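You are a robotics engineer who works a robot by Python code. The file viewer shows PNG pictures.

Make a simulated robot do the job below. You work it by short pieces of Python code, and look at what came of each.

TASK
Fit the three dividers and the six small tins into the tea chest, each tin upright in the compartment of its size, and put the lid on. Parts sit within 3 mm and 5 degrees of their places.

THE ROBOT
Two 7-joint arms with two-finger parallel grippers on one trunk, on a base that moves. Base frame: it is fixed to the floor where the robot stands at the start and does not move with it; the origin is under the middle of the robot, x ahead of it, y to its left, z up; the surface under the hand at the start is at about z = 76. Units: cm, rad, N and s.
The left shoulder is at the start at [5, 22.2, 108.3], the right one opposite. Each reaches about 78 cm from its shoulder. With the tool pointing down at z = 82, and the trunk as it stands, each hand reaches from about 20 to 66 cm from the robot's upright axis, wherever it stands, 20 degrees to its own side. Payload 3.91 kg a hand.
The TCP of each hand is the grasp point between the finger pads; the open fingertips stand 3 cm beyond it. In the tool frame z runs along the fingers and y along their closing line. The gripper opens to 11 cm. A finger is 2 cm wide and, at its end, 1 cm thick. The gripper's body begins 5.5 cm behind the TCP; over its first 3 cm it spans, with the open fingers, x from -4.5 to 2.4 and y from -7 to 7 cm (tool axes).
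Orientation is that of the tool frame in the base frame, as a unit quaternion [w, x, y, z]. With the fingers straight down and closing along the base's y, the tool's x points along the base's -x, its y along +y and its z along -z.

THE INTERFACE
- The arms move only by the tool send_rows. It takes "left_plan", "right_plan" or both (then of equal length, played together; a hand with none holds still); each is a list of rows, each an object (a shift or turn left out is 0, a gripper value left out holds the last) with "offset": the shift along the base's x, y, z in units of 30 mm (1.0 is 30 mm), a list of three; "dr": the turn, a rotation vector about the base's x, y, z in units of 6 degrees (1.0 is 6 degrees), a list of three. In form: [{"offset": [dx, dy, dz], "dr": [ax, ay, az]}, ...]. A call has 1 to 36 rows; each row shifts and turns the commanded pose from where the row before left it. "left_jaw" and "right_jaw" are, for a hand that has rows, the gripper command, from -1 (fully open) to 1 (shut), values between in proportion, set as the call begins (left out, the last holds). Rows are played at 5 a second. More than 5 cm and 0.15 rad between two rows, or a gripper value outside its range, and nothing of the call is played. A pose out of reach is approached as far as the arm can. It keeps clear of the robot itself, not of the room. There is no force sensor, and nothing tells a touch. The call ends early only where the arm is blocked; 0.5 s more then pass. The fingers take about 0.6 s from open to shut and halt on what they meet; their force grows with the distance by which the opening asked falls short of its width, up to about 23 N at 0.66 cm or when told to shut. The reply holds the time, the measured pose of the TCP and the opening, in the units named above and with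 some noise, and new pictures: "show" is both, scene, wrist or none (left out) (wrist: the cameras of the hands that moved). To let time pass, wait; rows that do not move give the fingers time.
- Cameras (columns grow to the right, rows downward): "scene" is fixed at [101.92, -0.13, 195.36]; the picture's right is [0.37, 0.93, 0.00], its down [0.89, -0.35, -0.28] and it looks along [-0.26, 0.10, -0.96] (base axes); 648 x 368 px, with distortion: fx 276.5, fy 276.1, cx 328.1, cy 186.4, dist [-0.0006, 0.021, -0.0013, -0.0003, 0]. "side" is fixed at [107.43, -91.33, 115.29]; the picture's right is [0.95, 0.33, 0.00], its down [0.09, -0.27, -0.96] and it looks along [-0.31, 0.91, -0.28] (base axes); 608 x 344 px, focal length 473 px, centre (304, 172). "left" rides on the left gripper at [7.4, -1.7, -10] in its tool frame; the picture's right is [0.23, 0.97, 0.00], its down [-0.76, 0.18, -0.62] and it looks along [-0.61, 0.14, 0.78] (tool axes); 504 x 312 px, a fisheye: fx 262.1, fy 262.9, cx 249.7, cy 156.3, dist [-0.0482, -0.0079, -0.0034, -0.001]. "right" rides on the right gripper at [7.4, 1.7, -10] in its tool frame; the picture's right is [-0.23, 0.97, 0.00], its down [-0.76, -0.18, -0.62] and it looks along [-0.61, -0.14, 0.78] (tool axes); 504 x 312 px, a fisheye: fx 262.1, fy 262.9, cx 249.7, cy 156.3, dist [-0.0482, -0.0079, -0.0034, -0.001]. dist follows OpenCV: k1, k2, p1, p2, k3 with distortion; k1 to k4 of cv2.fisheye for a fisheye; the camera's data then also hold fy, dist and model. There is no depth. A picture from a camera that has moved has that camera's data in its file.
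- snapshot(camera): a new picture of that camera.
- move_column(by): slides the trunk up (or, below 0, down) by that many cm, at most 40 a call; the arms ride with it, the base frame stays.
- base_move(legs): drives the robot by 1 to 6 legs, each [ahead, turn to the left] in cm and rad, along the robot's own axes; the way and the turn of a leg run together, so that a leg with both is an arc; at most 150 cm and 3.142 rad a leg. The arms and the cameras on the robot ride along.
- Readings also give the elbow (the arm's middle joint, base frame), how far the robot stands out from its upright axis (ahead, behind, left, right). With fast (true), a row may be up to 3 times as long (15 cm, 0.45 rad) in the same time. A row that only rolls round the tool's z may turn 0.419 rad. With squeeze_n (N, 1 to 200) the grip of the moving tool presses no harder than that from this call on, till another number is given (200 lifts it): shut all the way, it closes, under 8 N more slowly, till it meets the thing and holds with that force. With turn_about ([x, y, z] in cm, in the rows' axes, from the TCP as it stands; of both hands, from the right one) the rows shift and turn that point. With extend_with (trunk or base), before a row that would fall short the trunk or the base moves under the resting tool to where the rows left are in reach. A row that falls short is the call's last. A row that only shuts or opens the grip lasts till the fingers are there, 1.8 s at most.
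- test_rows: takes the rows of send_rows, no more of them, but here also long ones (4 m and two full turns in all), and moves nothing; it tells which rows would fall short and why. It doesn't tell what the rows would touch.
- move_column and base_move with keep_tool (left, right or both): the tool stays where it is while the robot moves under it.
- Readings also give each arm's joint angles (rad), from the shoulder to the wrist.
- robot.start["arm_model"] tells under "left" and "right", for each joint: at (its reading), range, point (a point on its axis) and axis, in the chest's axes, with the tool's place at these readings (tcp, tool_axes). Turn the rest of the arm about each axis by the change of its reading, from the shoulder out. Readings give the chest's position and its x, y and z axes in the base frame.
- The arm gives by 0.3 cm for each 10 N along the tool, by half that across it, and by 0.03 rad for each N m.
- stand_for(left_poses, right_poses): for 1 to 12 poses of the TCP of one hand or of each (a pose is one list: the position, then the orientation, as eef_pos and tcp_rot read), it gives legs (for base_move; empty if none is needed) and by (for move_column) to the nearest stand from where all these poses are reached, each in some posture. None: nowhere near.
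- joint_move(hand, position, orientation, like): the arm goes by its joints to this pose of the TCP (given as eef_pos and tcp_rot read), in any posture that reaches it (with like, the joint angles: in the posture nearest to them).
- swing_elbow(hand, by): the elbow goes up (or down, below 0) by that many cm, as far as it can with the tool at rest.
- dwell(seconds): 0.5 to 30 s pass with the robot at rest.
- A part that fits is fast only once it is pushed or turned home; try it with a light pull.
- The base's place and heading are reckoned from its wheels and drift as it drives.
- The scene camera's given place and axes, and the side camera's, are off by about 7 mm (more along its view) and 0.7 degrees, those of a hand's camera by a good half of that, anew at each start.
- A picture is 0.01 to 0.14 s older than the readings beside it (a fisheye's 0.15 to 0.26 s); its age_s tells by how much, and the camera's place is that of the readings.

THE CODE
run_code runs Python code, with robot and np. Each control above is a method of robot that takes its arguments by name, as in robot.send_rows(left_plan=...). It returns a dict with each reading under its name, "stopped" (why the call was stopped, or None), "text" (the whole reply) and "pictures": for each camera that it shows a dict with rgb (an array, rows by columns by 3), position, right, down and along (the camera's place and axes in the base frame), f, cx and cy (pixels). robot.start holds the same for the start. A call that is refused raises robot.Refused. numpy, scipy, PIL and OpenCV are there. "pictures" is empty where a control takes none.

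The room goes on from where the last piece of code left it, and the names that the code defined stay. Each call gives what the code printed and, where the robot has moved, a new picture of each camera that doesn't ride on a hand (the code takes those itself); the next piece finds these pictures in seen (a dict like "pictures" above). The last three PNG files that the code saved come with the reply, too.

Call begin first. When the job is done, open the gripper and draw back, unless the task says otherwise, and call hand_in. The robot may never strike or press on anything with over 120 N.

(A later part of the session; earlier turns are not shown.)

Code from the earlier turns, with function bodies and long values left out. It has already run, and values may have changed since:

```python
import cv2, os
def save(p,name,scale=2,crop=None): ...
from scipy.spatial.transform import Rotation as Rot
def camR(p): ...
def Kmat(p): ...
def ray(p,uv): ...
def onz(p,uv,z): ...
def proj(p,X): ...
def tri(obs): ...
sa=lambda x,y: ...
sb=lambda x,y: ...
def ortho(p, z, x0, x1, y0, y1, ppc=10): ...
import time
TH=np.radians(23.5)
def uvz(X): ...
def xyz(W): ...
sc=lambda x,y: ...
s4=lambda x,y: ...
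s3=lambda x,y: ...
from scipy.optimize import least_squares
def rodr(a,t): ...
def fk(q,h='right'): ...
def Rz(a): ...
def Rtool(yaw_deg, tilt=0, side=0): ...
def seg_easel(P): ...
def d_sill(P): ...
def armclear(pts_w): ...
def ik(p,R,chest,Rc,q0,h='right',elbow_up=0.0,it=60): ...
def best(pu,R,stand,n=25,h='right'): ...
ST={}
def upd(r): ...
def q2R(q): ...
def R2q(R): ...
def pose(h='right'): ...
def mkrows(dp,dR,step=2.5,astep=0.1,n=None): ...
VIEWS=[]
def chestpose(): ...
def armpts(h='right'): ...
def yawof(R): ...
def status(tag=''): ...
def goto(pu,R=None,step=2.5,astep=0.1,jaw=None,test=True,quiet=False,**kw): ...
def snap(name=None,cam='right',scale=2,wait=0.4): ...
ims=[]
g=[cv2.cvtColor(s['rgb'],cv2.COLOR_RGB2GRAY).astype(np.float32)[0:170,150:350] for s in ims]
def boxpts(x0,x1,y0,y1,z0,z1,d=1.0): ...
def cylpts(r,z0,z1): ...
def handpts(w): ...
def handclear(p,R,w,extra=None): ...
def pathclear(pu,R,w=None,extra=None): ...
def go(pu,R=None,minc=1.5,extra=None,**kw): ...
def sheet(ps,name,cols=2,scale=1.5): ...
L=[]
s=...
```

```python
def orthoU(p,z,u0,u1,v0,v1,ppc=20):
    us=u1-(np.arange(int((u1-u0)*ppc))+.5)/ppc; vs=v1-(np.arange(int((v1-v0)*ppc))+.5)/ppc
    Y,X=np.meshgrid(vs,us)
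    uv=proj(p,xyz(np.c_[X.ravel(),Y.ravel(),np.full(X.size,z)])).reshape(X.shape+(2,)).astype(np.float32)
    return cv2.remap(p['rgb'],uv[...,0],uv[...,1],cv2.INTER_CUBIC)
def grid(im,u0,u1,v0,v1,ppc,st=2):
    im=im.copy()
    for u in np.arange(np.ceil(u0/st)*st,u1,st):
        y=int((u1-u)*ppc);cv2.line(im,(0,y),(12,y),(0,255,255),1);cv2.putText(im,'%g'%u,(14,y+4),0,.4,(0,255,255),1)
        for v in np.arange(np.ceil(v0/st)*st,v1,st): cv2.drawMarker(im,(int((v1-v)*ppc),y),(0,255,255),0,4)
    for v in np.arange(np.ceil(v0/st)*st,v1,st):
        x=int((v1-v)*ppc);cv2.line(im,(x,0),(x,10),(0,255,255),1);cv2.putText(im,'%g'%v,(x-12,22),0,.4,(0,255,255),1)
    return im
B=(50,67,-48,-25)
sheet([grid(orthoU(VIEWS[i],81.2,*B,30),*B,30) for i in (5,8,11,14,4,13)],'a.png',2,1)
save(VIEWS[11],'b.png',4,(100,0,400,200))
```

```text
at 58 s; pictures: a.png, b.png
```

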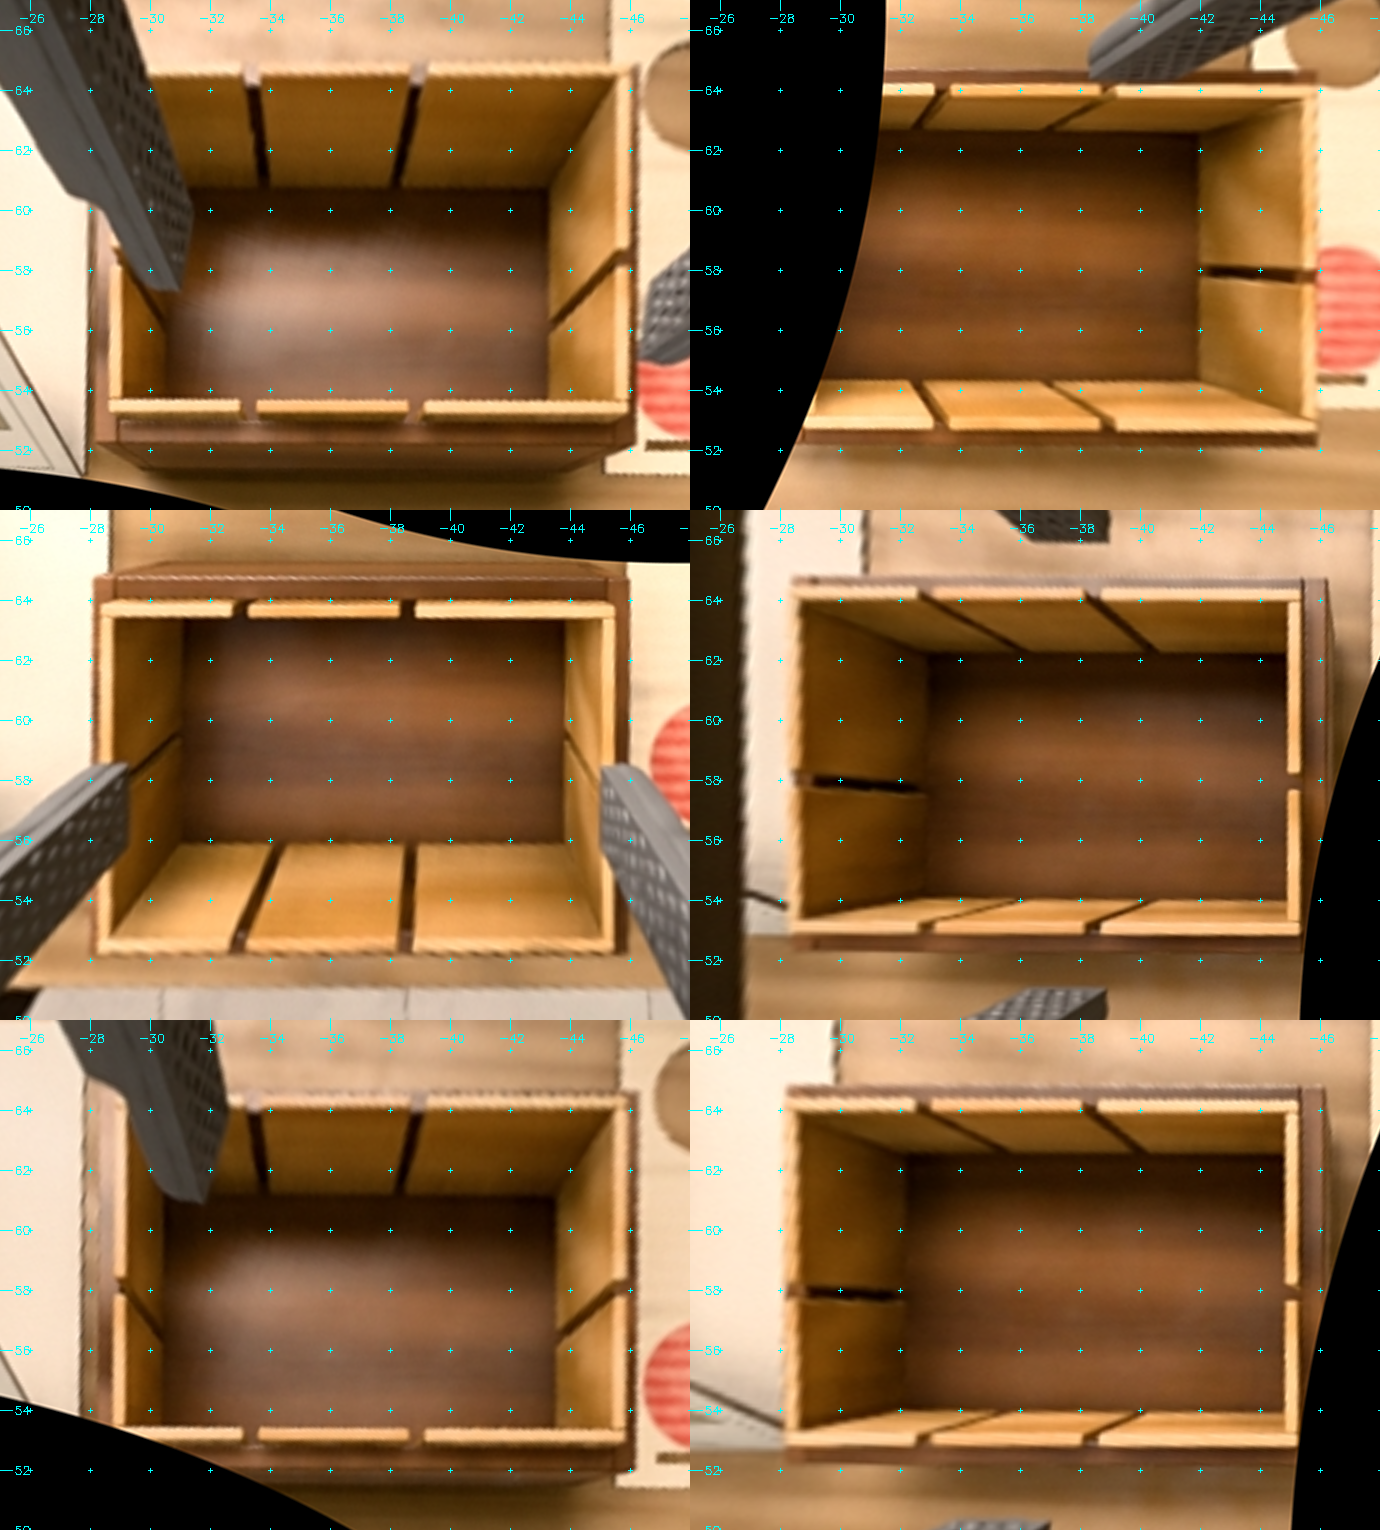

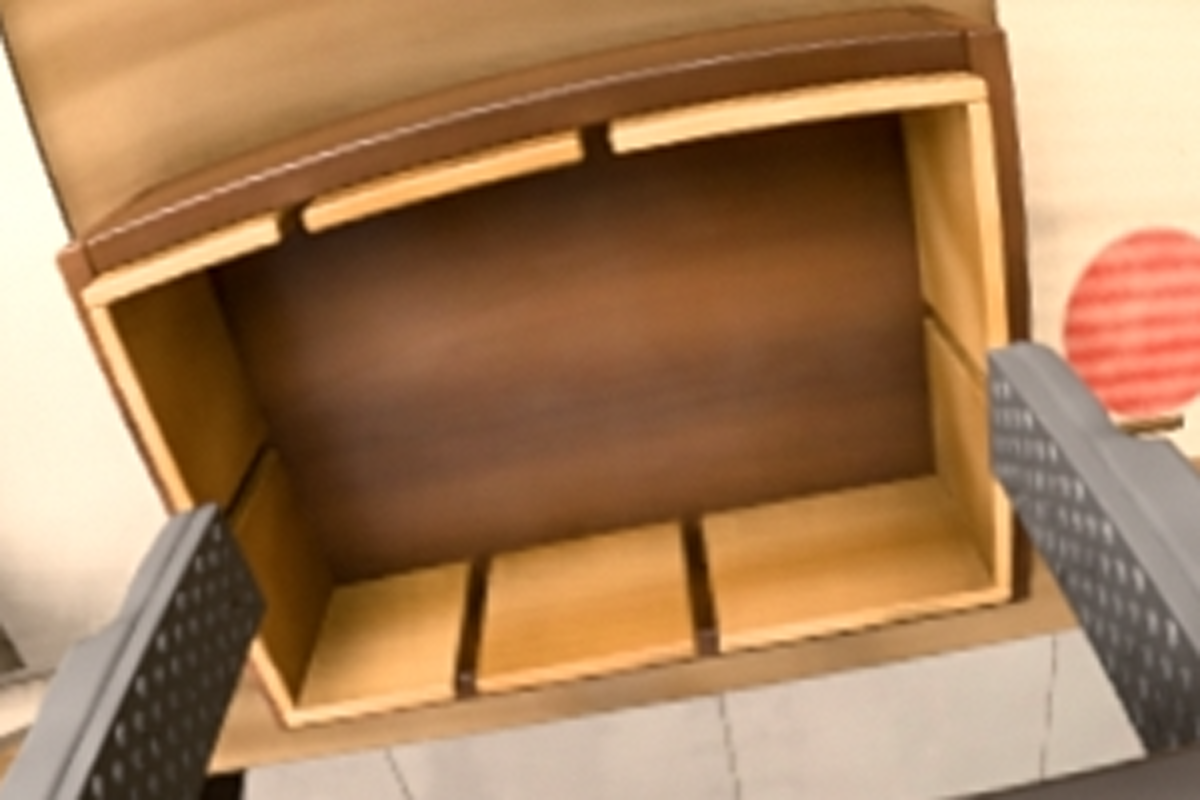

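```python
from scipy.ndimage import map_coordinates, gaussian_filter
from scipy.sparse import lil_matrix
# nominal mount (tool axes)
MP=np.array([7.36,1.73,-10.0]);
MR=np.mean([camR(s)@s['R'] for s in VIEWS],0);u_,_,vt_=np.linalg.svd(MR);MR=u_@vt_
MP=np.mean([(s['position']-s['tcp'])@s['R'] for s in VIEWS],0);print(MP,MR)
MP=np.array([7.37,1.73,-10.0])
def toolof(s):
    Rc=camR(s);u_,_,vt_=np.linalg.svd(Rc);Rc=u_@vt_
    R=Rc.T@MR;return np.array(s['position'])-R@MP,R
HE=np.zeros(6)
def rv2R(v): return cv2.Rodrigues(np.array(v,float))[0]
def calcam(s,he=None,dp=None):
    he=HE if he is None else he
    if 'tp' not in s: s['tp'],s['tR']=toolof(s)
    p,R=s['tp'],s['tR']
    if dp is None: dp=s.get('dp')
    if dp is not None: p=p+dp[:3];R=rv2R(dp[3:])@R
    Rc=MR@rv2R(he[3:]).T@R.T
    c=dict(s);c['position']=p+R@(MP+he[:3]);c['right'],c['down'],c['along']=Rc;c['toolp']=p;c['toolR']=R
    return c
def raycast(o,d,boxes):
    tb=np.full(len(d),np.inf);idx=np.full(len(d),-1);face=np.full(len(d),-1)
    for i,(c,R,h,m) in enumerate(boxes):
        ol=(o-c)@R;dl=d@R;dl=np.where(np.abs(dl)<1e-9,1e-9,dl)
        t1=(-h-ol)/dl;t2=(h-ol)/dl;tm=np.minimum(t1,t2);tn=tm.max(1);tf=np.maximum(t1,t2).min(1)
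        hit=(tn<tf)&(tn>0)&(tn<tb);tb[hit]=tn[hit];idx[hit]=i;face[hit]=tm.argmax(1)[hit]
    return tb,idx,face
def mkbox(o,R,x0,x1,y0,y1,z0,z1,m):
    lo=np.array([x0,y0,z0]);hi=np.array([x1,y1,z1]);return (o+R@((lo+hi)/2),R,np.abs(hi-lo)/2,m)
BODY=np.array([(0,312),(50,312),(62,270),(70,226),(110,224),(240,213),(330,198),(400,181),(432,174),(445,166),(460,190),(468,235),(490,290),(504,312)],np.int32)
def gmask(c,marg=3):
    m=np.zeros((312,504),np.uint8);cv2.fillPoly(m,[BODY],1);w=c['w']
    for s in(1,-1):
        for (x,y0,y1,z0,z1) in((1.1,0,1.05,-1,3.05),(1.25,0,1.55,-5,0.2),(1.5,-.1,1.7,-5.6,-4.4)):
            P=boxpts(-x,x,s*(w/2+y0),s*(w/2+y1),z0,z1,.7) if s>0 else boxpts(-x,x,s*(w/2+y1),s*(w/2+y0),z0,z1,.7)
            uv=proj(c,P@c['toolR'].T+c['toolp']);cv2.fillConvexPoly(m,cv2.convexHull(uv.astype(np.int32)),1)
    yy,xx=np.mgrid[:312,:504];m[np.hypot(xx-249.7,yy-156.3)>252]=1
    m[:2]=1
    return cv2.dilate(m,np.ones((2*marg+1,2*marg+1),np.uint8))>0
EDG=[(a,s1,s2) for a in range(3) for s1 in(-1,1) for s2 in(-1,1)]
def samples(boxes,ds=0.3,which=None):
    bi=[];S_=[];ax=[]
    for i,(c,R,h,m) in enumerate(boxes):
        if which is not None and m not in which: continue
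        for a,s1,s2 in EDG:
            n=max(1,int(2*h[a]/ds));t=(np.arange(n)+.5)/n*2-1
            s=np.zeros((n,3));s[:,a]=t;s[:,(a+1)%3]=s1;s[:,(a+2)%3]=s2
            bi+=[i]*n;ax+=[a]*n;S_.append(s)
    return np.array(bi),np.vstack(S_),np.array(ax)
def spts(boxes,bi,S_):
    C=np.array([b[0] for b in boxes]);R=np.array([b[1] for b in boxes]);H=np.array([b[2] for b in boxes])
    return C[bi]+np.einsum('nij,nj->ni',R[bi],S_*H[bi])
def measure(c,boxes,rule,win=3,ds=0.3,thr=8,which=None,mask=True,off=1.2):
    # rule(matA,matB,faceA,faceB): None, or weight vector w (3) such that w.rgb rises from A to B, or 'any'
    bi,S_,ax=samples(boxes,ds,which);X=spts(boxes,bi,S_);T=np.array([boxes[i][1][:,a] for i,a in zip(bi,ax)])
    o=np.array(c['position']);d=X-o;dist=np.linalg.norm(d,axis=1)
    uv=proj(c,X);tg=proj(c,X+T*.02)-uv;ln=np.linalg.norm(tg,axis=1);tg/=np.maximum(ln,1e-9)[:,None];n=np.c_[-tg[:,1],tg[:,0]]
    Hh,Ww=c['rgb'].shape[:2]
    ok=(uv[:,0]>3)&(uv[:,0]<Ww-4)&(uv[:,1]>3)&(uv[:,1]<Hh-4)&(ln>.02*3)&(d@c['along']>0)
    if mask and 'toolp' in c:
        gm=gmask(c) if mask is True else mask;ok[ok]&=~gm[uv[ok,1].round().astype(int),uv[ok,0].round().astype(int)]
    tb,_,_=raycast(o,d/dist[:,None],boxes);ok&=tb>dist-.03
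    bi,S_,uv,n=bi[ok],S_[ok],uv[ok],n[ok]
    if not len(bi): return None
    mats=[b[3] for b in boxes]+['bg']
    res=[raycast(o,ray(c,uv+n*k),boxes) for k in(-off,-.25,.25,off)]
    im=c.get('_f')
    if im is None: im=gaussian_filter(c['rgb'].astype(np.float32),(.5,.5,0))
    ts=np.arange(-win-1,win+1.01,.25);P=uv[:,None]+n[:,None]*ts[None,:,None]
    pr=np.stack([map_coordinates(im[...,k],[P[...,1],P[...,0]],order=3,mode='nearest') for k in range(3)],-1)
    gr=(pr[:,4:]-pr[:,:-4]);tt=ts[2:-2]
    out=[]
    for j in range(len(bi)):
        A,A2,B2,Bm=[mats[r[1][j]] for r in res]
        if A!=A2 or Bm!=B2: continue
        w=rule(A,Bm,res[1][2][j],res[2][2][j])
        if w is None: continue
        g=np.linalg.norm(gr[j],axis=1)/1.7 if isinstance(w,str) else gr[j]@w
        pk=np.where((g[1:-1]>g[:-2])&(g[1:-1]>=g[2:])&(g[1:-1]>thr))[0]+1
        if not len(pk): continue
        k=pk[np.argmax(g[pk]*np.exp(-.5*(tt[pk]/win)**2))]
        t=tt[k]+.25*.5*(g[k-1]-g[k+1])/(g[k-1]-2*g[k]+g[k+1])
        out.append((j,t,g[k],0 if isinstance(w,str) else np.sign(w.sum())))
    if not out: return None
    out=np.array(out);j=out[:,0].astype(int)
    return dict(bi=bi[j],S=S_[j],uv=uv[j]+n[j]*out[:,1:2],n=n[j],g=out[:,2],pol=out[:,3])
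CH=dict(cu=58.45,cv=-37.05,yaw=0.,a=5.2,b=8.0,t=.35,zt=81.7,zf=76.4,su=-.5,sv1=3.95,sv2=-1.6,g=.5,zo=80.8,to=.6,ztab=75.8)
def chestframe(P): return xyz([P['cu'],P['cv'],0]),Rz(TH+P['yaw'])
def chestboxes(P):
    o,R=chestframe(P);a,b,t,g=P['a'],P['b'],P['t'],P['g']/2;L=[];zf,zt=P['zf'],P['zt'];to=P['to']
    for s in(1,-1):
        for y0,y1 in((-b-t,P['sv2']-g),(P['sv2']+g,P['sv1']-g),(P['sv1']+g,b+t)): L.append(mkbox(o,R,s*a,s*(a+t),y0,y1,zf,zt,'L'))
        for x0,x1 in((-a,P['su']-g),(P['su']+g,a)): L.append(mkbox(o,R,x0,x1,s*b,s*(b+t),zf,zt,'L'))
        L.append(mkbox(o,R,s*(a+t),s*(a+t+to),-b-t-to,b+t+to,P['ztab'],P['zo'],'D'))
        L.append(mkbox(o,R,-a-t,a+t,s*(b+t),s*(b+t+to),P['ztab'],P['zo'],'D'))
    L.append(mkbox(o,R,-a-t,a+t,-b-t,b+t,P['ztab'],zf,'D'))
    return L
WL=np.array([.45,.55,0])
def rule_ch(A,B,fa,fb):
    if (A,B)==('D','L') or (A,B)==('D','bg'): return WL
    if (A,B)==('L','D') or (A,B)==('bg','D'): return -WL
def drawm(c,m,boxes=None,scale=3,crop=None):
    im=cv2.resize(c['rgb'],None,fx=scale,fy=scale,interpolation=cv2.INTER_CUBIC)
    if m is not None:
        for q in m['uv']: cv2.circle(im,tuple(((q+.5)*scale-.5).round().astype(int).tolist()),1,(0,255,0),-1)
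    if boxes is not None:
        bi,S_,ax=samples(boxes,.12);X=spts(boxes,bi,S_);o=np.array(c['position']);d=X-o;dist=np.linalg.norm(d,axis=1)
        ok=raycast(o,d/dist[:,None],boxes)[0]>dist-.03
        for q in proj(c,X[ok]):
            x,y=((q+.5)*scale-.5).round().astype(int)
            if 0<=x<im.shape[1] and 0<=y<im.shape[0]: im[y,x]=(0,255,255)
    if crop: im=im[crop[1]*scale:crop[3]*scale,crop[0]*scale:crop[2]*scale]
    return im
def fit(views,P,free,model,rule,wins=(5,3,2,1.5),he=False,sp=.03,sr=.0005,thr=10,ds=.3,which=None,bias=True,prior=None,verbose=True,store=False,mask=True):
    global HE
    P=dict(P);P0_=dict(P);h=HE.copy();dps=np.zeros((len(views),6));bb=0.;prior=prior or {}
    for win in wins:
        bx=model(P);M=[measure(calcam(s,h,dps[i]),bx,rule,win,ds,thr,which,mask) for i,s in enumerate(views)]
        def unpack(x):
            Q=dict(P);Q.update(zip(free,x[:len(free)]));k=len(free)
            return Q,(x[k:k+6] if he else h),x[k+6],x[k+7:].reshape(-1,6)
        def res(x):
            Q,hh,b,dp=unpack(x);bx=model(Q);r=[]
            for i,s in enumerate(views):
                m=M[i]
                if m is None: continue
                e=((proj(calcam(s,hh,dp[i]),spts(bx,m['bi'],m['S']))-m['uv'])*m['n']).sum(1)-b*m['pol']
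                r.append(np.sign(e)*np.sqrt(np.log1p((e/.4)**2))*.6)
            k=len(free)
            r+=[(dp/np.r_[[sp]*3,[sr]*3]).ravel(),x[k:k+6]/np.r_[[.5]*3,[.01]*3],[b/(.3 if bias else .001)],[(Q[n]-prior.get(n,(P0_[n],))[0])/prior.get(n,(0,3))[1] for n in free]]
            return np.concatenate(r)
        x0=np.r_[[P[k] for k in free],h,bb,dps.ravel()]
        sol=least_squares(res,x0,x_scale='jac',max_nfev=12)
        P,h,bb,dps=unpack(sol.x);h=np.array(h)
        bx=model(P);E=[((proj(calcam(s,h,dps[i]),spts(bx,M[i]['bi'],M[i]['S']))-M[i]['uv'])*M[i]['n']).sum(1)-bb*M[i]['pol'] if M[i] is not None else np.zeros(0) for i,s in enumerate(views)]
        if verbose>1 or (verbose and win==wins[-1]): print('win',win,'n',[len(e) for e in E],'med %.3f'%np.median(np.abs(np.concatenate(E))),'bias %.2f'%bb)
    cov=np.linalg.pinv(sol.jac.T@sol.jac);sd=np.sqrt(np.diag(cov))
    if verbose: print(' '.join('%s=%.3f(%.3f)'%(k,P[k],sd[i]) for i,k in enumerate(free)))
    if he: print('he',h,sd[len(free):len(free)+6]);HE=h
    fit.dps=dps;fit.M=M;fit.E=E
    return P
t0=time.time()
vs=[VIEWS[i] for i in range(3,17)]
CH=fit(vs,CH,['cu','cv','yaw','zt','zf','a','b'],chestboxes,rule_ch,wins=(7,5,3),he=True,sp=.02,verbose=2,ds=.5)
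print(time.time()-t0)
sheet([drawm(calcam(VIEWS[i]),fit.M[i-3],chestboxes(CH),3,(80,0,420,220)) for i in (5,8,11,14)],'a.png',2,.8)
```

```text
[ 7.351  1.745 -9.972] [[-0.227  0.974  0.   ]
 [-0.762 -0.178 -0.623]
 [-0.607 -0.142  0.782]]
win 7 n [258, 244, 188, 209, 230, 219, 218, 257, 221, 246, 247, 250, 237, 219] med 0.448 bias -0.05
win 5 n [282, 284, 226, 310, 273, 231, 209, 354, 310, 313, 252, 246, 230, 258] med 0.343 bias 0.07
win 3 n [277, 281, 211, 316, 265, 248, 205, 357, 305, 312, 250, 242, 231, 258] med 0.325 bias 0.09
cu=58.483(0.008) cv=-37.206(0.008) yaw=-0.009(0.003) zt=81.255(0.016) zf=76.473(0.016) a=5.182(0.009) b=7.858(0.013)
he [ 0.059 -0.061  0.663 -0.007 -0.004  0.003] [0.025 0.033 0.033 0.001 0.001 0.003]
27.924525022506714
at 58 s; pictures: a.png
```

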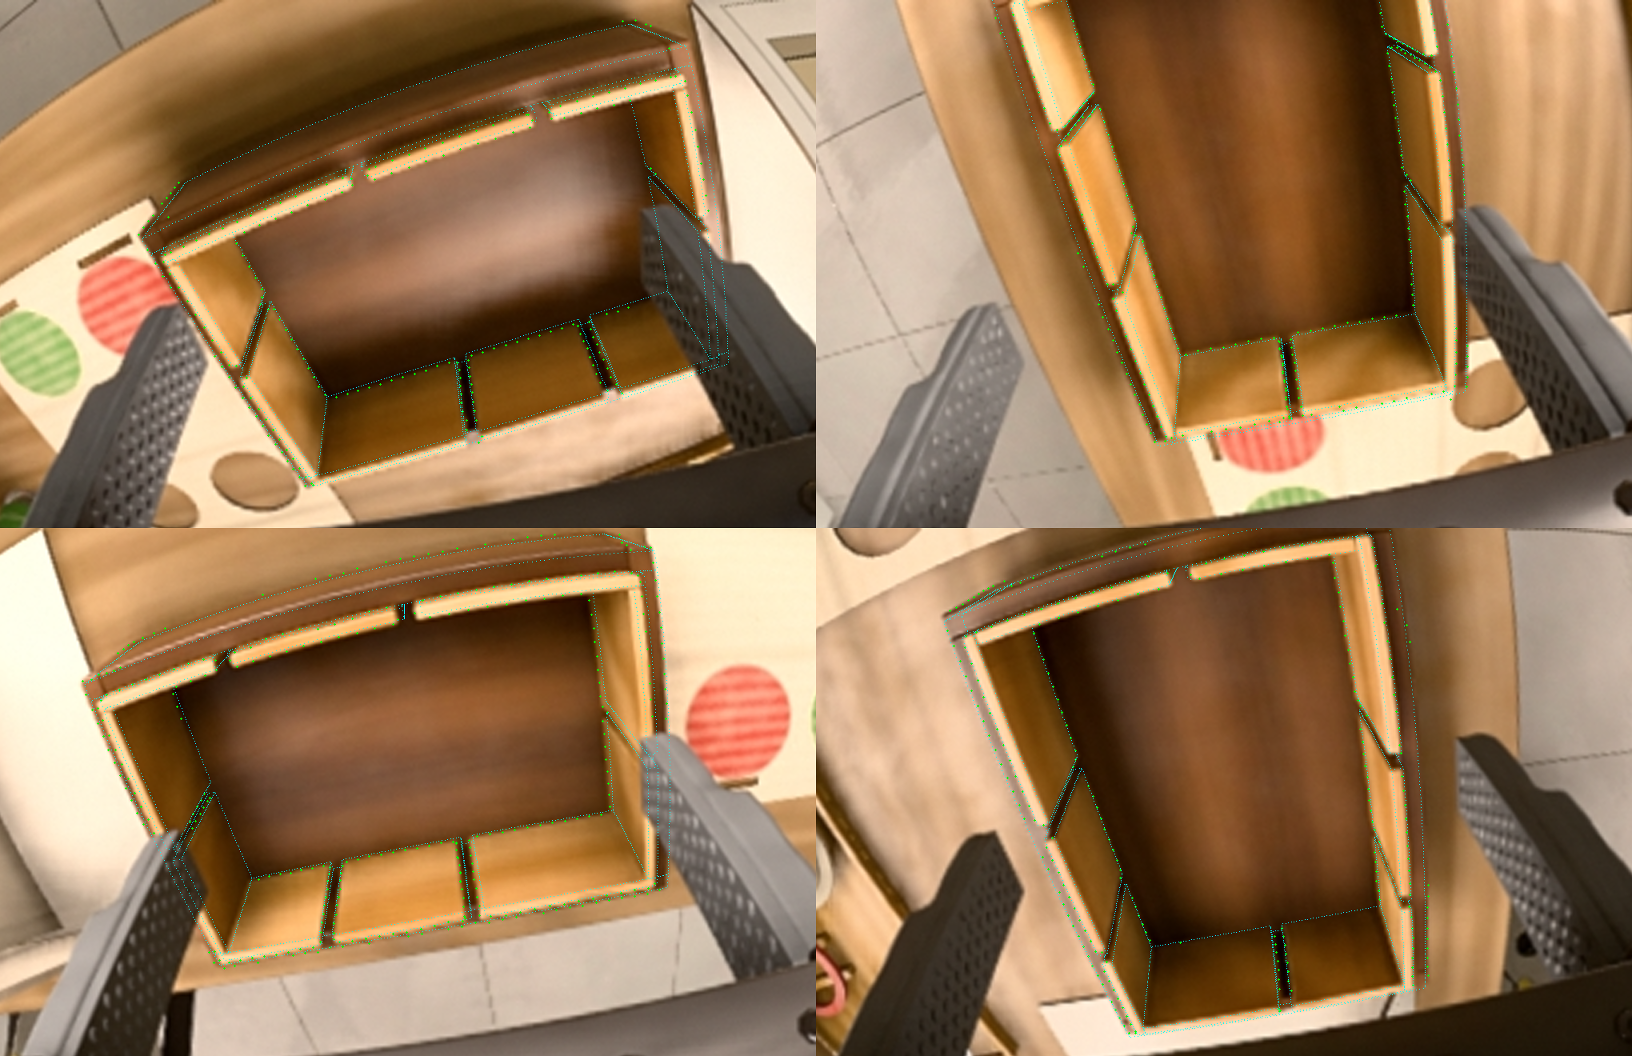

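```python
CH['zo']=80.9
def rule_ch(A,B,fa,fb):
    if (A,B)==('D','L'): return WL
    if (A,B)==('L','D'): return -WL
t0=time.time()
FA=['cu','cv','yaw','zt','zf','a','b','t','su','sv1','sv2','g','zo']
CH=fit(vs,CH,FA,chestboxes,rule_ch,wins=(3,2,1.5),he=True,sp=.1,sr=.003,verbose=2,ds=.3)
print(time.time()-t0)
print(np.c_[uvz(fit.dps[:,:3]),np.degrees(uvz(fit.dps[:,3:])),[uvz(s['tcp']-s['tp']) for s in vs]])
sheet([drawm(calcam(VIEWS[i],dp=fit.dps[i-3]),fit.M[i-3],chestboxes(CH),3,(80,0,420,220)) for i in (5,8,11,14)],'a.png',2,.8)
save(VIEWS[5],'b.png',5,(130,0,400,220))
```

```text
win 3 n [332, 362, 301, 421, 361, 334, 268, 389, 361, 407, 316, 301, 313, 351] med 0.144 bias 0.40
win 2 n [464, 491, 424, 536, 497, 414, 357, 566, 475, 497, 465, 449, 446, 458] med 0.133 bias 0.41
win 1.5 n [464, 479, 419, 532, 488, 408, 357, 565, 438, 485, 457, 446, 440, 455] med 0.129 bias 0.41
cu=58.510(0.030) cv=-37.179(0.031) yaw=-0.007(0.006) zt=81.707(0.265) zf=77.075(0.277) a=5.159(0.039) b=7.808(0.058) t=0.338(0.013) su=-0.598(0.007) sv1=3.780(0.029) sv2=-1.547(0.013) g=0.617(0.014) zo=81.705(0.265)
he [-0.057 -0.082  0.261 -0.007 -0.002  0.002] [0.075 0.063 0.265 0.001 0.001 0.006]
37.57554793357849
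[[-0.01  -0.024 -0.087 -0.034 -0.046 -0.028  0.088 -0.096 -0.057]
 [ 0.03   0.059 -0.1   -0.045 -0.236  0.123  0.119  0.038  0.02 ]
 [-0.072  0.009 -0.189  0.014 -0.209  0.093 -0.196  0.019 -0.142]
 [-0.003  0.037  0.074 -0.005 -0.074  0.084 -0.024 -0.008 -0.019]
 [ 0.012  0.027  0.064 -0.017 -0.195  0.013 -0.011 -0.025  0.049]
 [ 0.01  -0.071  0.041  0.003 -0.149  0.017 -0.061 -0.114  0.084]
 [-0.026 -0.003  0.12   0.027 -0.12  -0.013  0.037  0.027  0.157]
 [-0.101  0.029 -0.014  0.108 -0.368 -0.136  0.035  0.002  0.14 ]
 [ 0.108 -0.107 -0.018 -0.08   0.029  0.052 -0.    -0.07  -0.071]
 [-0.054  0.147  0.051  0.043 -0.091  0.013 -0.058  0.223  0.071]
 [ 0.014 -0.083 -0.101 -0.049 -0.145 -0.104  0.002 -0.205 -0.14 ]
 [-0.033 -0.005  0.074 -0.066 -0.156 -0.037 -0.083 -0.073  0.134]
 [ 0.083 -0.034  0.076 -0.076 -0.083 -0.057 -0.002 -0.014  0.111]
 [ 0.043  0.019  0.009  0.09  -0.072 -0.008 -0.042 -0.018  0.101]]
at 58 s; pictures: a.png, b.png
```

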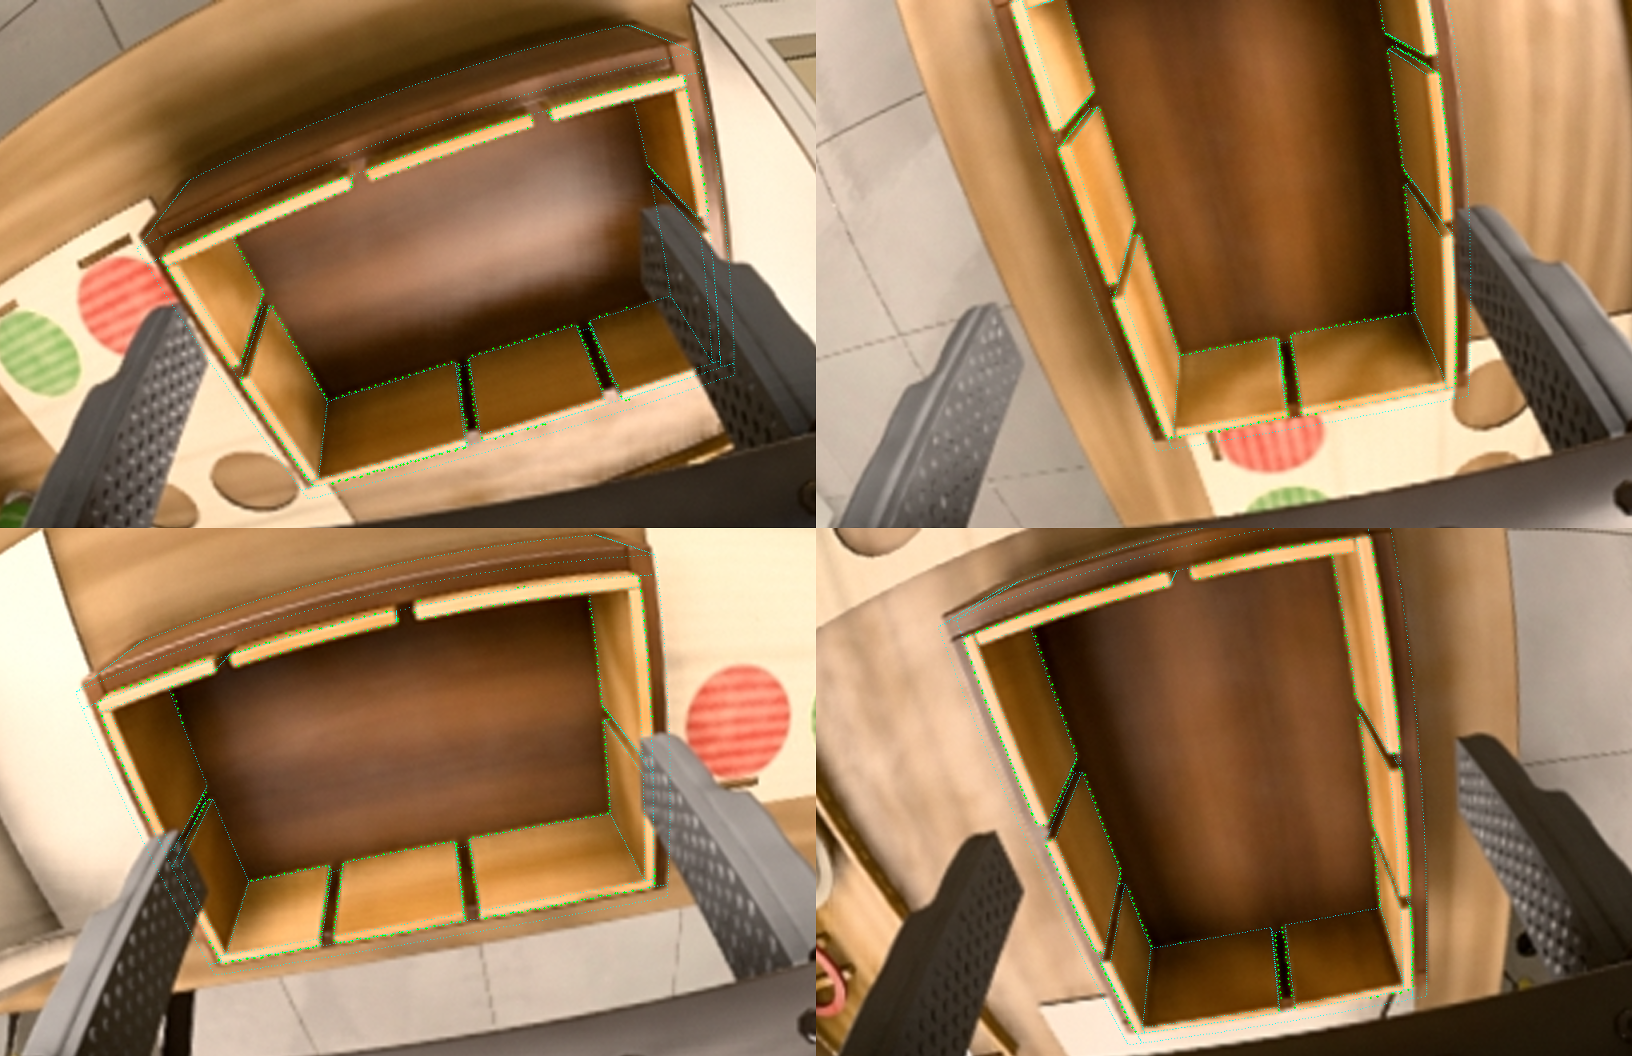

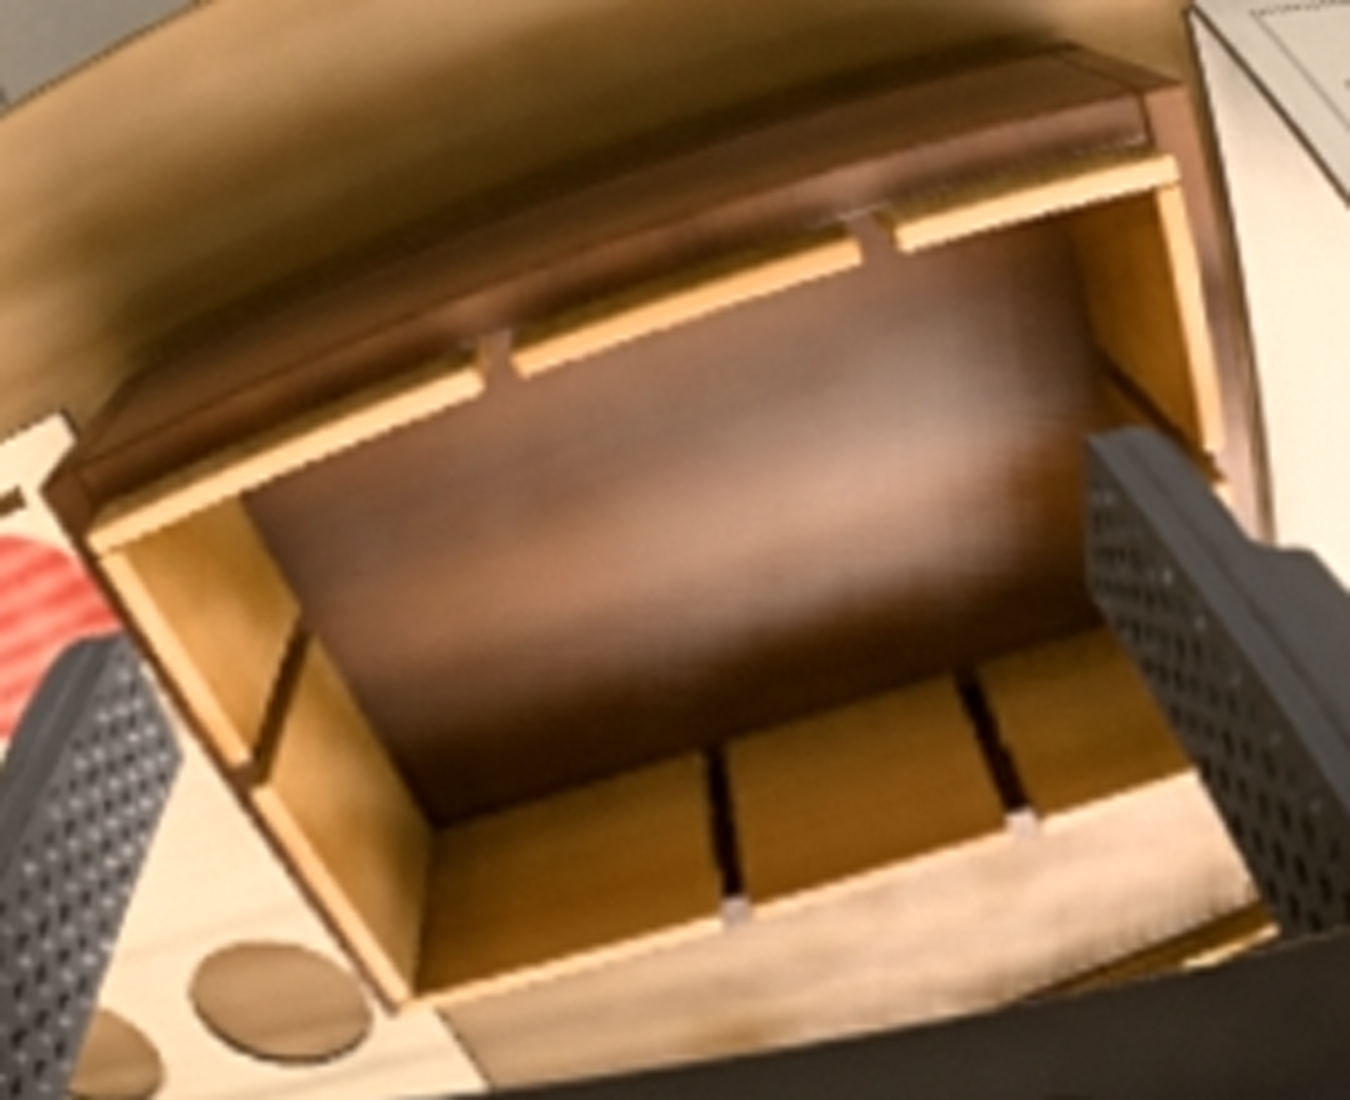

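```python
TG=[([73,10,112],Rtool(0)),([73,-12,112],Rtool(-10)),([66,-38,111],Rtool(-20)),([57,-39,100],Rtool(-15)),([56,-39,92],Rtool(-15)),([55,-38,88.5],Rtool(-8)),([55,-36,93],Rtool(-50)),([56,-35,94],Rtool(-90)),([57,-37,89],Rtool(-90)),([56,-42,95],Rtool(-135)),([61,-38,93],Rtool(-180)),([60,-38,89],Rtool(-180)),([60,-39,92],Rtool(-225)),([58.5,-40,92],Rtool(-270)),([58,-40,88],Rtool(-270)),([58,-39,91],Rtool(-270,-20)),([56,-39,91],Rtool(-315,-10))]
cp=xyz(TG[0][0]);cR=TG[0][1];CM=[(cp,cR)]
for k in range(1,17):
    cp=cp+xyz(TG[k][0])-VIEWS[k-1]['tcp'];cR=TG[k][1]@VIEWS[k-1]['R'].T@cR;CM.append((cp,cR))
lg=lambda R:Rot.from_matrix(R).as_rotvec()
A=[]
for i in range(3,17):
    c=calcam(VIEWS[i],dp=fit.dps[i-3]);s=VIEWS[i]
    A.append(np.r_[uvz(c['toolp']-CM[i][0]),np.degrees(uvz(lg(c['toolR']@CM[i][1].T))),uvz(s['tcp']-CM[i][0]),np.degrees(uvz(lg(s['R']@CM[i][1].T))),uvz(c['toolp']-s['tcp'])])
A=np.array(A);print(A);print(A.mean(0));print(A.std(0))
```

```text
[[ 0.009  0.019 -0.139 -0.118 -0.268 -0.272  0.107 -0.053 -0.11  -0.128 -0.092 -0.204 -0.098  0.072 -0.029]
 [ 0.001  0.069 -0.23  -0.313 -0.34  -0.077  0.09   0.048 -0.11  -0.382 -0.125 -0.101 -0.089  0.021 -0.12 ]
 [-0.005  0.065 -0.238  0.112 -0.404 -0.064 -0.129  0.074 -0.19   0.187 -0.324 -0.201  0.123 -0.009 -0.048]
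 [-0.019  0.007 -0.157 -0.03  -0.364 -0.107 -0.039 -0.038 -0.25  -0.01  -0.275 -0.16   0.02   0.045  0.093]
 [ 0.05   0.069 -0.135  0.33  -0.111 -0.141  0.027  0.018 -0.15   0.324 -0.144 -0.15   0.023  0.052  0.015]
 [ 0.12   0.152 -0.133  0.013 -0.112 -0.086  0.049  0.109 -0.09   0.04   0.079  0.02   0.071  0.043 -0.043]
 [ 0.02   0.115 -0.217 -0.084 -0.098 -0.058  0.083  0.145 -0.18  -0.05   0.119 -0.082 -0.063 -0.03  -0.037]
 [-0.04   0.008 -0.194  0.219 -0.419 -0.022  0.096 -0.019 -0.04   0.161  0.096  0.071 -0.135  0.027 -0.154]
 [ 0.086  0.064 -0.177  0.208  0.024  0.285 -0.022  0.101 -0.23   0.25  -0.04   0.225  0.108 -0.037  0.053]
 [ 0.185  0.155 -0.191 -0.158 -0.039 -0.059  0.182  0.231 -0.17  -0.295 -0.041  0.049  0.004 -0.076 -0.021]
 [ 0.194  0.173 -0.261 -0.39  -0.077  0.07   0.182  0.051 -0.3   -0.367 -0.043  0.057  0.012  0.122  0.039]
 [ 0.171  0.152 -0.3   -0.177  0.033  0.143  0.12   0.084 -0.24   0.016  0.208  0.132  0.051  0.068 -0.06 ]
 [ 0.081  0.182 -0.215 -0.065 -0.081  0.119 -0.004  0.201 -0.18   0.086 -0.012  0.119  0.085 -0.019 -0.035]
 [ 0.175  0.094 -0.302  0.368 -0.106  0.286  0.09   0.057 -0.21   0.28  -0.029  0.317  0.085  0.037 -0.092]]
[ 0.073  0.095 -0.206 -0.006 -0.169  0.001  0.059  0.072 -0.175  0.008 -0.045  0.007  0.014  0.023 -0.031]
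[0.08  0.059 0.054 0.22  0.152 0.154 0.083 0.08  0.068 0.224 0.141 0.156 0.079 0.05  0.064]
at 58 s; pictures: none, as the robot has not moved
```

```python
go([62,-42,100],Rtool(-270));go([70,-40,110],Rtool(-202))
go([82,-14,110],Rtool(-202));L=[snap()]
go([83,6,108],Rtool(-202));L.append(snap())
sheet(L,'a.png')
```

```text
tcp [ 62.09 -41.98 100.01] ypr [89.597 -0.031 -0.254] w 11.02 elbow [ 33.882 -40.772 125.1  ] clr 18.4 q [ 1.367  2.327 -1.606  1.871 -1.491  1.351  1.611] cz 121.22
 tcp [ 69.937 -40.06  109.9  ] ypr [158.333   0.118  -0.227] w 11.02 elbow [ 41.166 -41.3   124.57 ] clr 24.3 q [ 1.363  2.066 -1.239  1.656 -1.459  1.707  0.492] cz 121.56
 tcp [ 81.998 -14.052 110.04 ] ypr [157.531   0.114   0.116] w 11.02 elbow [ 61.082 -31.859 119.72 ] clr 14.3 q [ 1.328  1.29  -1.018  1.595 -1.635  1.894  1.169] cz 121.56
 tcp [ 82.845   6.004 107.97 ] ypr [157.99   -0.003   0.229] w 11.02 elbow [ 68.062 -17.512 119.65 ] clr 12.1 q [ 1.466  0.757 -1.208  1.375 -1.709  1.845  1.47 ] cz 121.38
at 69 s; pictures: scene, side, a.png
```

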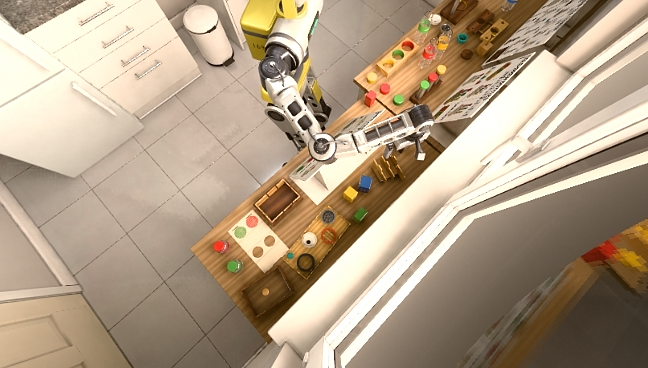

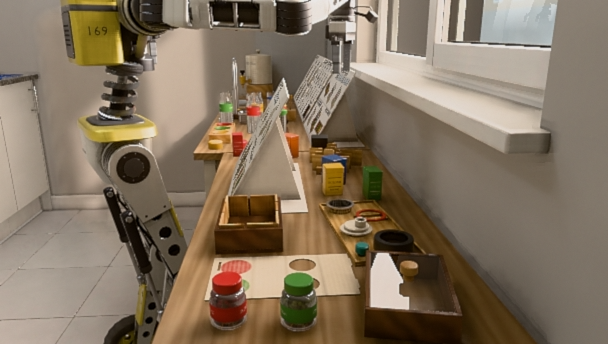

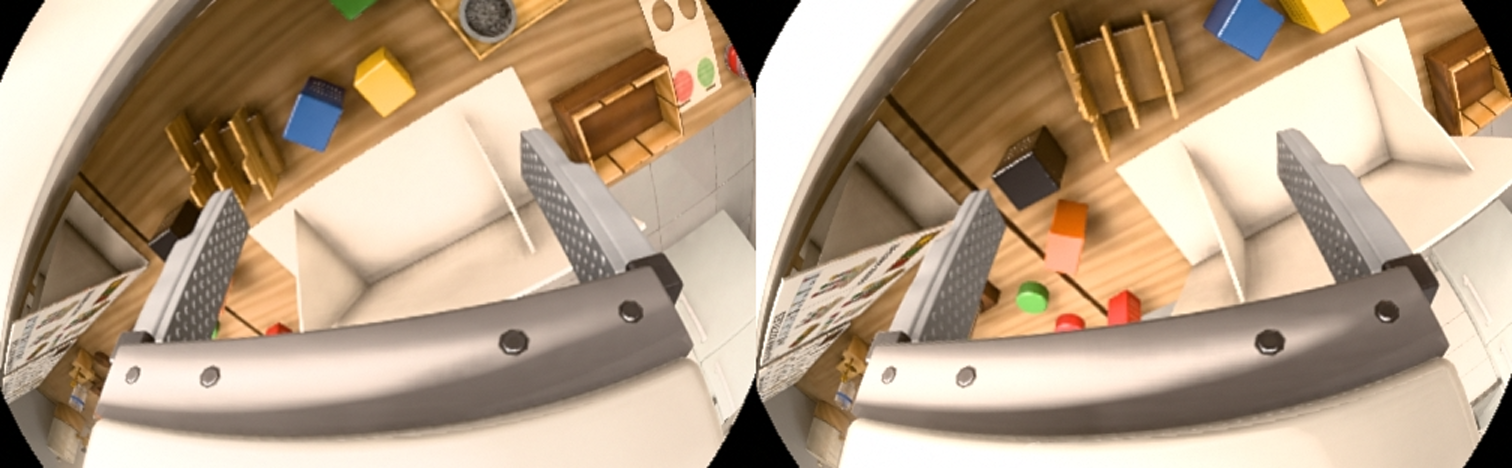

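```python
go([81,4,108],Rtool(-292))
r=upd(robot.swing_elbow(hand='right',by=5));status('swing')
go([81,4,100],Rtool(-292));L=[snap()]
go([81,3,94],Rtool(-292));L.append(snap())
sheet(L,'a.png')
```

```text
tcp [ 81.078   4.122 108.06 ] ypr [68.121  0.082 -0.08 ] w 11.02 elbow [ 65.25  -19.942 132.42 ] clr 22.6 q [ 2.138  0.773 -2.239  1.511 -1.155  1.365  3.012] cz 121.28
swing tcp [ 81.098   4.092 108.05 ] ypr [68.283  0.085 -0.242] w 11.02 elbow [ 64.205 -17.58  136.25 ] clr 23.1 q [ 2.292  0.648 -2.531  1.511 -0.946  1.21   2.918] cz 121.27
 tcp [ 80.978   3.991 100.01 ] ypr [67.635  0.077  0.406] w 11.02 elbow [ 66.352 -18.11  130.6  ] clr 16.4 q [ 2.051  0.73  -2.395  1.531 -1.152  1.131  3.014] cz 121.22
 tcp [80.941  3.004 94.13 ] ypr [68.121 -0.16  -0.164] w 11.02 elbow [ 67.551 -17.334 128.22 ] clr 12.1 q [ 1.944  0.714 -2.456  1.518 -1.197  0.983  3.014] cz 121.26
at 78 s; pictures: scene, side, a.png
```

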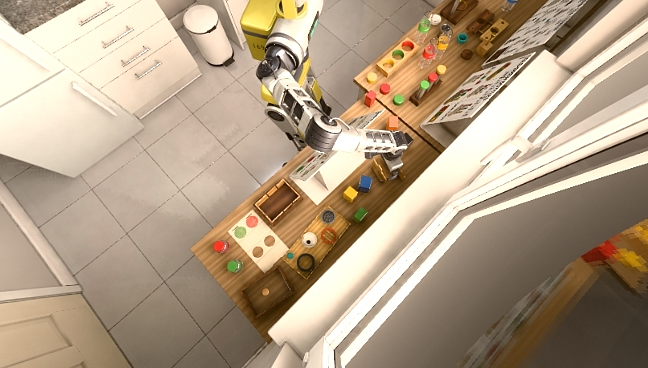

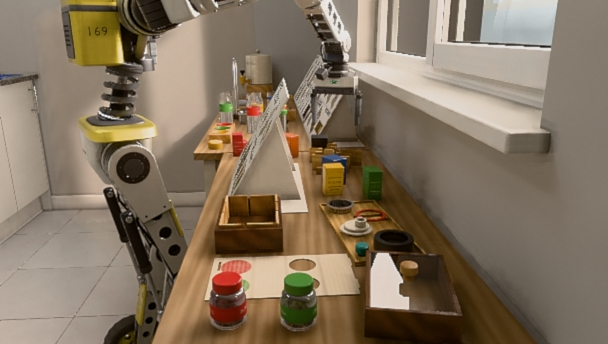

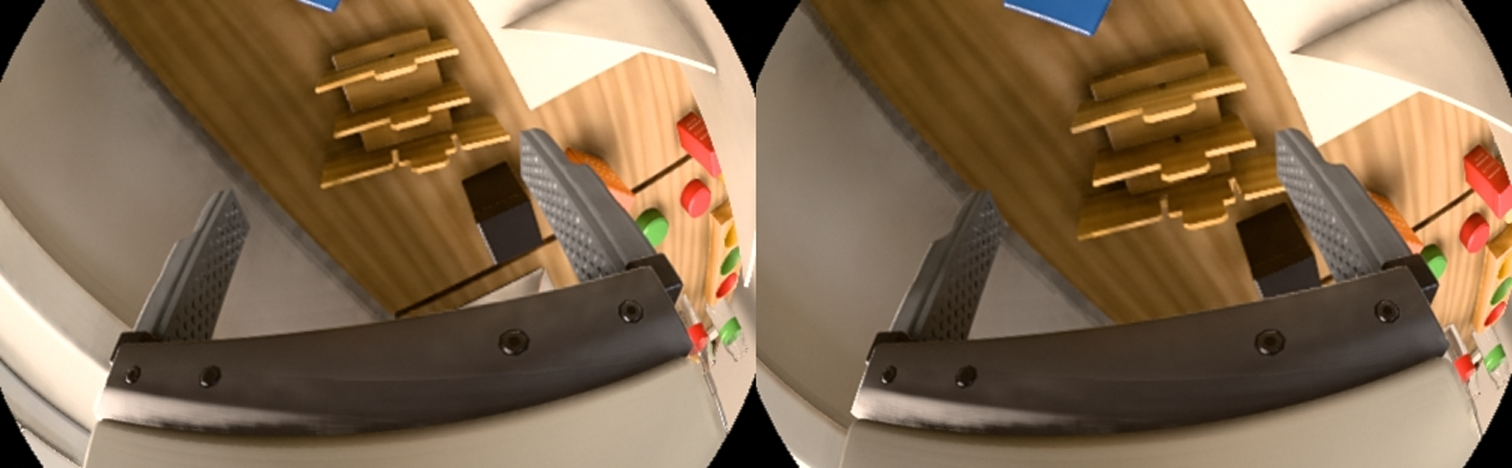

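```python
L=[]
go([80.5,-1,92],Rtool(-285));L.append(snap())
go([81,-14,93],Rtool(-270));L.append(snap())
go([81,-9,95],Rtool(-200));L.append(snap())
go([81,-9,95],Rtool(-120));L.append(snap())
go([81,-2,95],Rtool(-90));L.append(snap())
sheet(L,'a.png')
save(L[0],'b.png',6,(170,20,380,190))
```

```text
tcp [80.464 -0.878 91.88 ] ypr [74.937 -0.15  -0.174] w 11.02 elbow [ 66.401 -21.282 125.74 ] clr 10.3 q [ 1.89   0.867 -2.396  1.581 -1.333  0.998  2.892] cz 120.9
 tcp [ 81.091 -13.854  92.88 ] ypr [90.424 -0.187 -0.288] w 11.02 elbow [ 60.961 -31.762 122.48 ] clr 9.7 q [ 1.77   1.299 -2.129  1.625 -1.536  1.197  2.368] cz 121.42
 tcp [81.004 -8.964 94.89 ] ypr [160.051   0.225   0.122] w 11.02 elbow [ 62.783 -29.654 122.71 ] clr 11.3 q [ 1.794  1.196 -2.096  1.648 -1.515  1.25   1.269] cz 121.23
 tcp [81.076 -9.126 95.04 ] ypr [-119.986   -0.143    0.333] w 11.02 elbow [ 62.845 -29.736 122.84 ] clr 11.3 q [ 1.731  1.204 -2.023  1.644 -1.539  1.269 -0.127] cz 121.68
 tcp [81.035 -2.02  95.12 ] ypr [-90.085  -0.093  -0.35 ] w 11.02 elbow [ 65.931 -24.796 123.19 ] clr 12.0 q [ 1.724  1.005 -2.026  1.587 -1.485  1.25  -0.524] cz 121.42
at 90 s; pictures: scene, side, a.png, b.png
```

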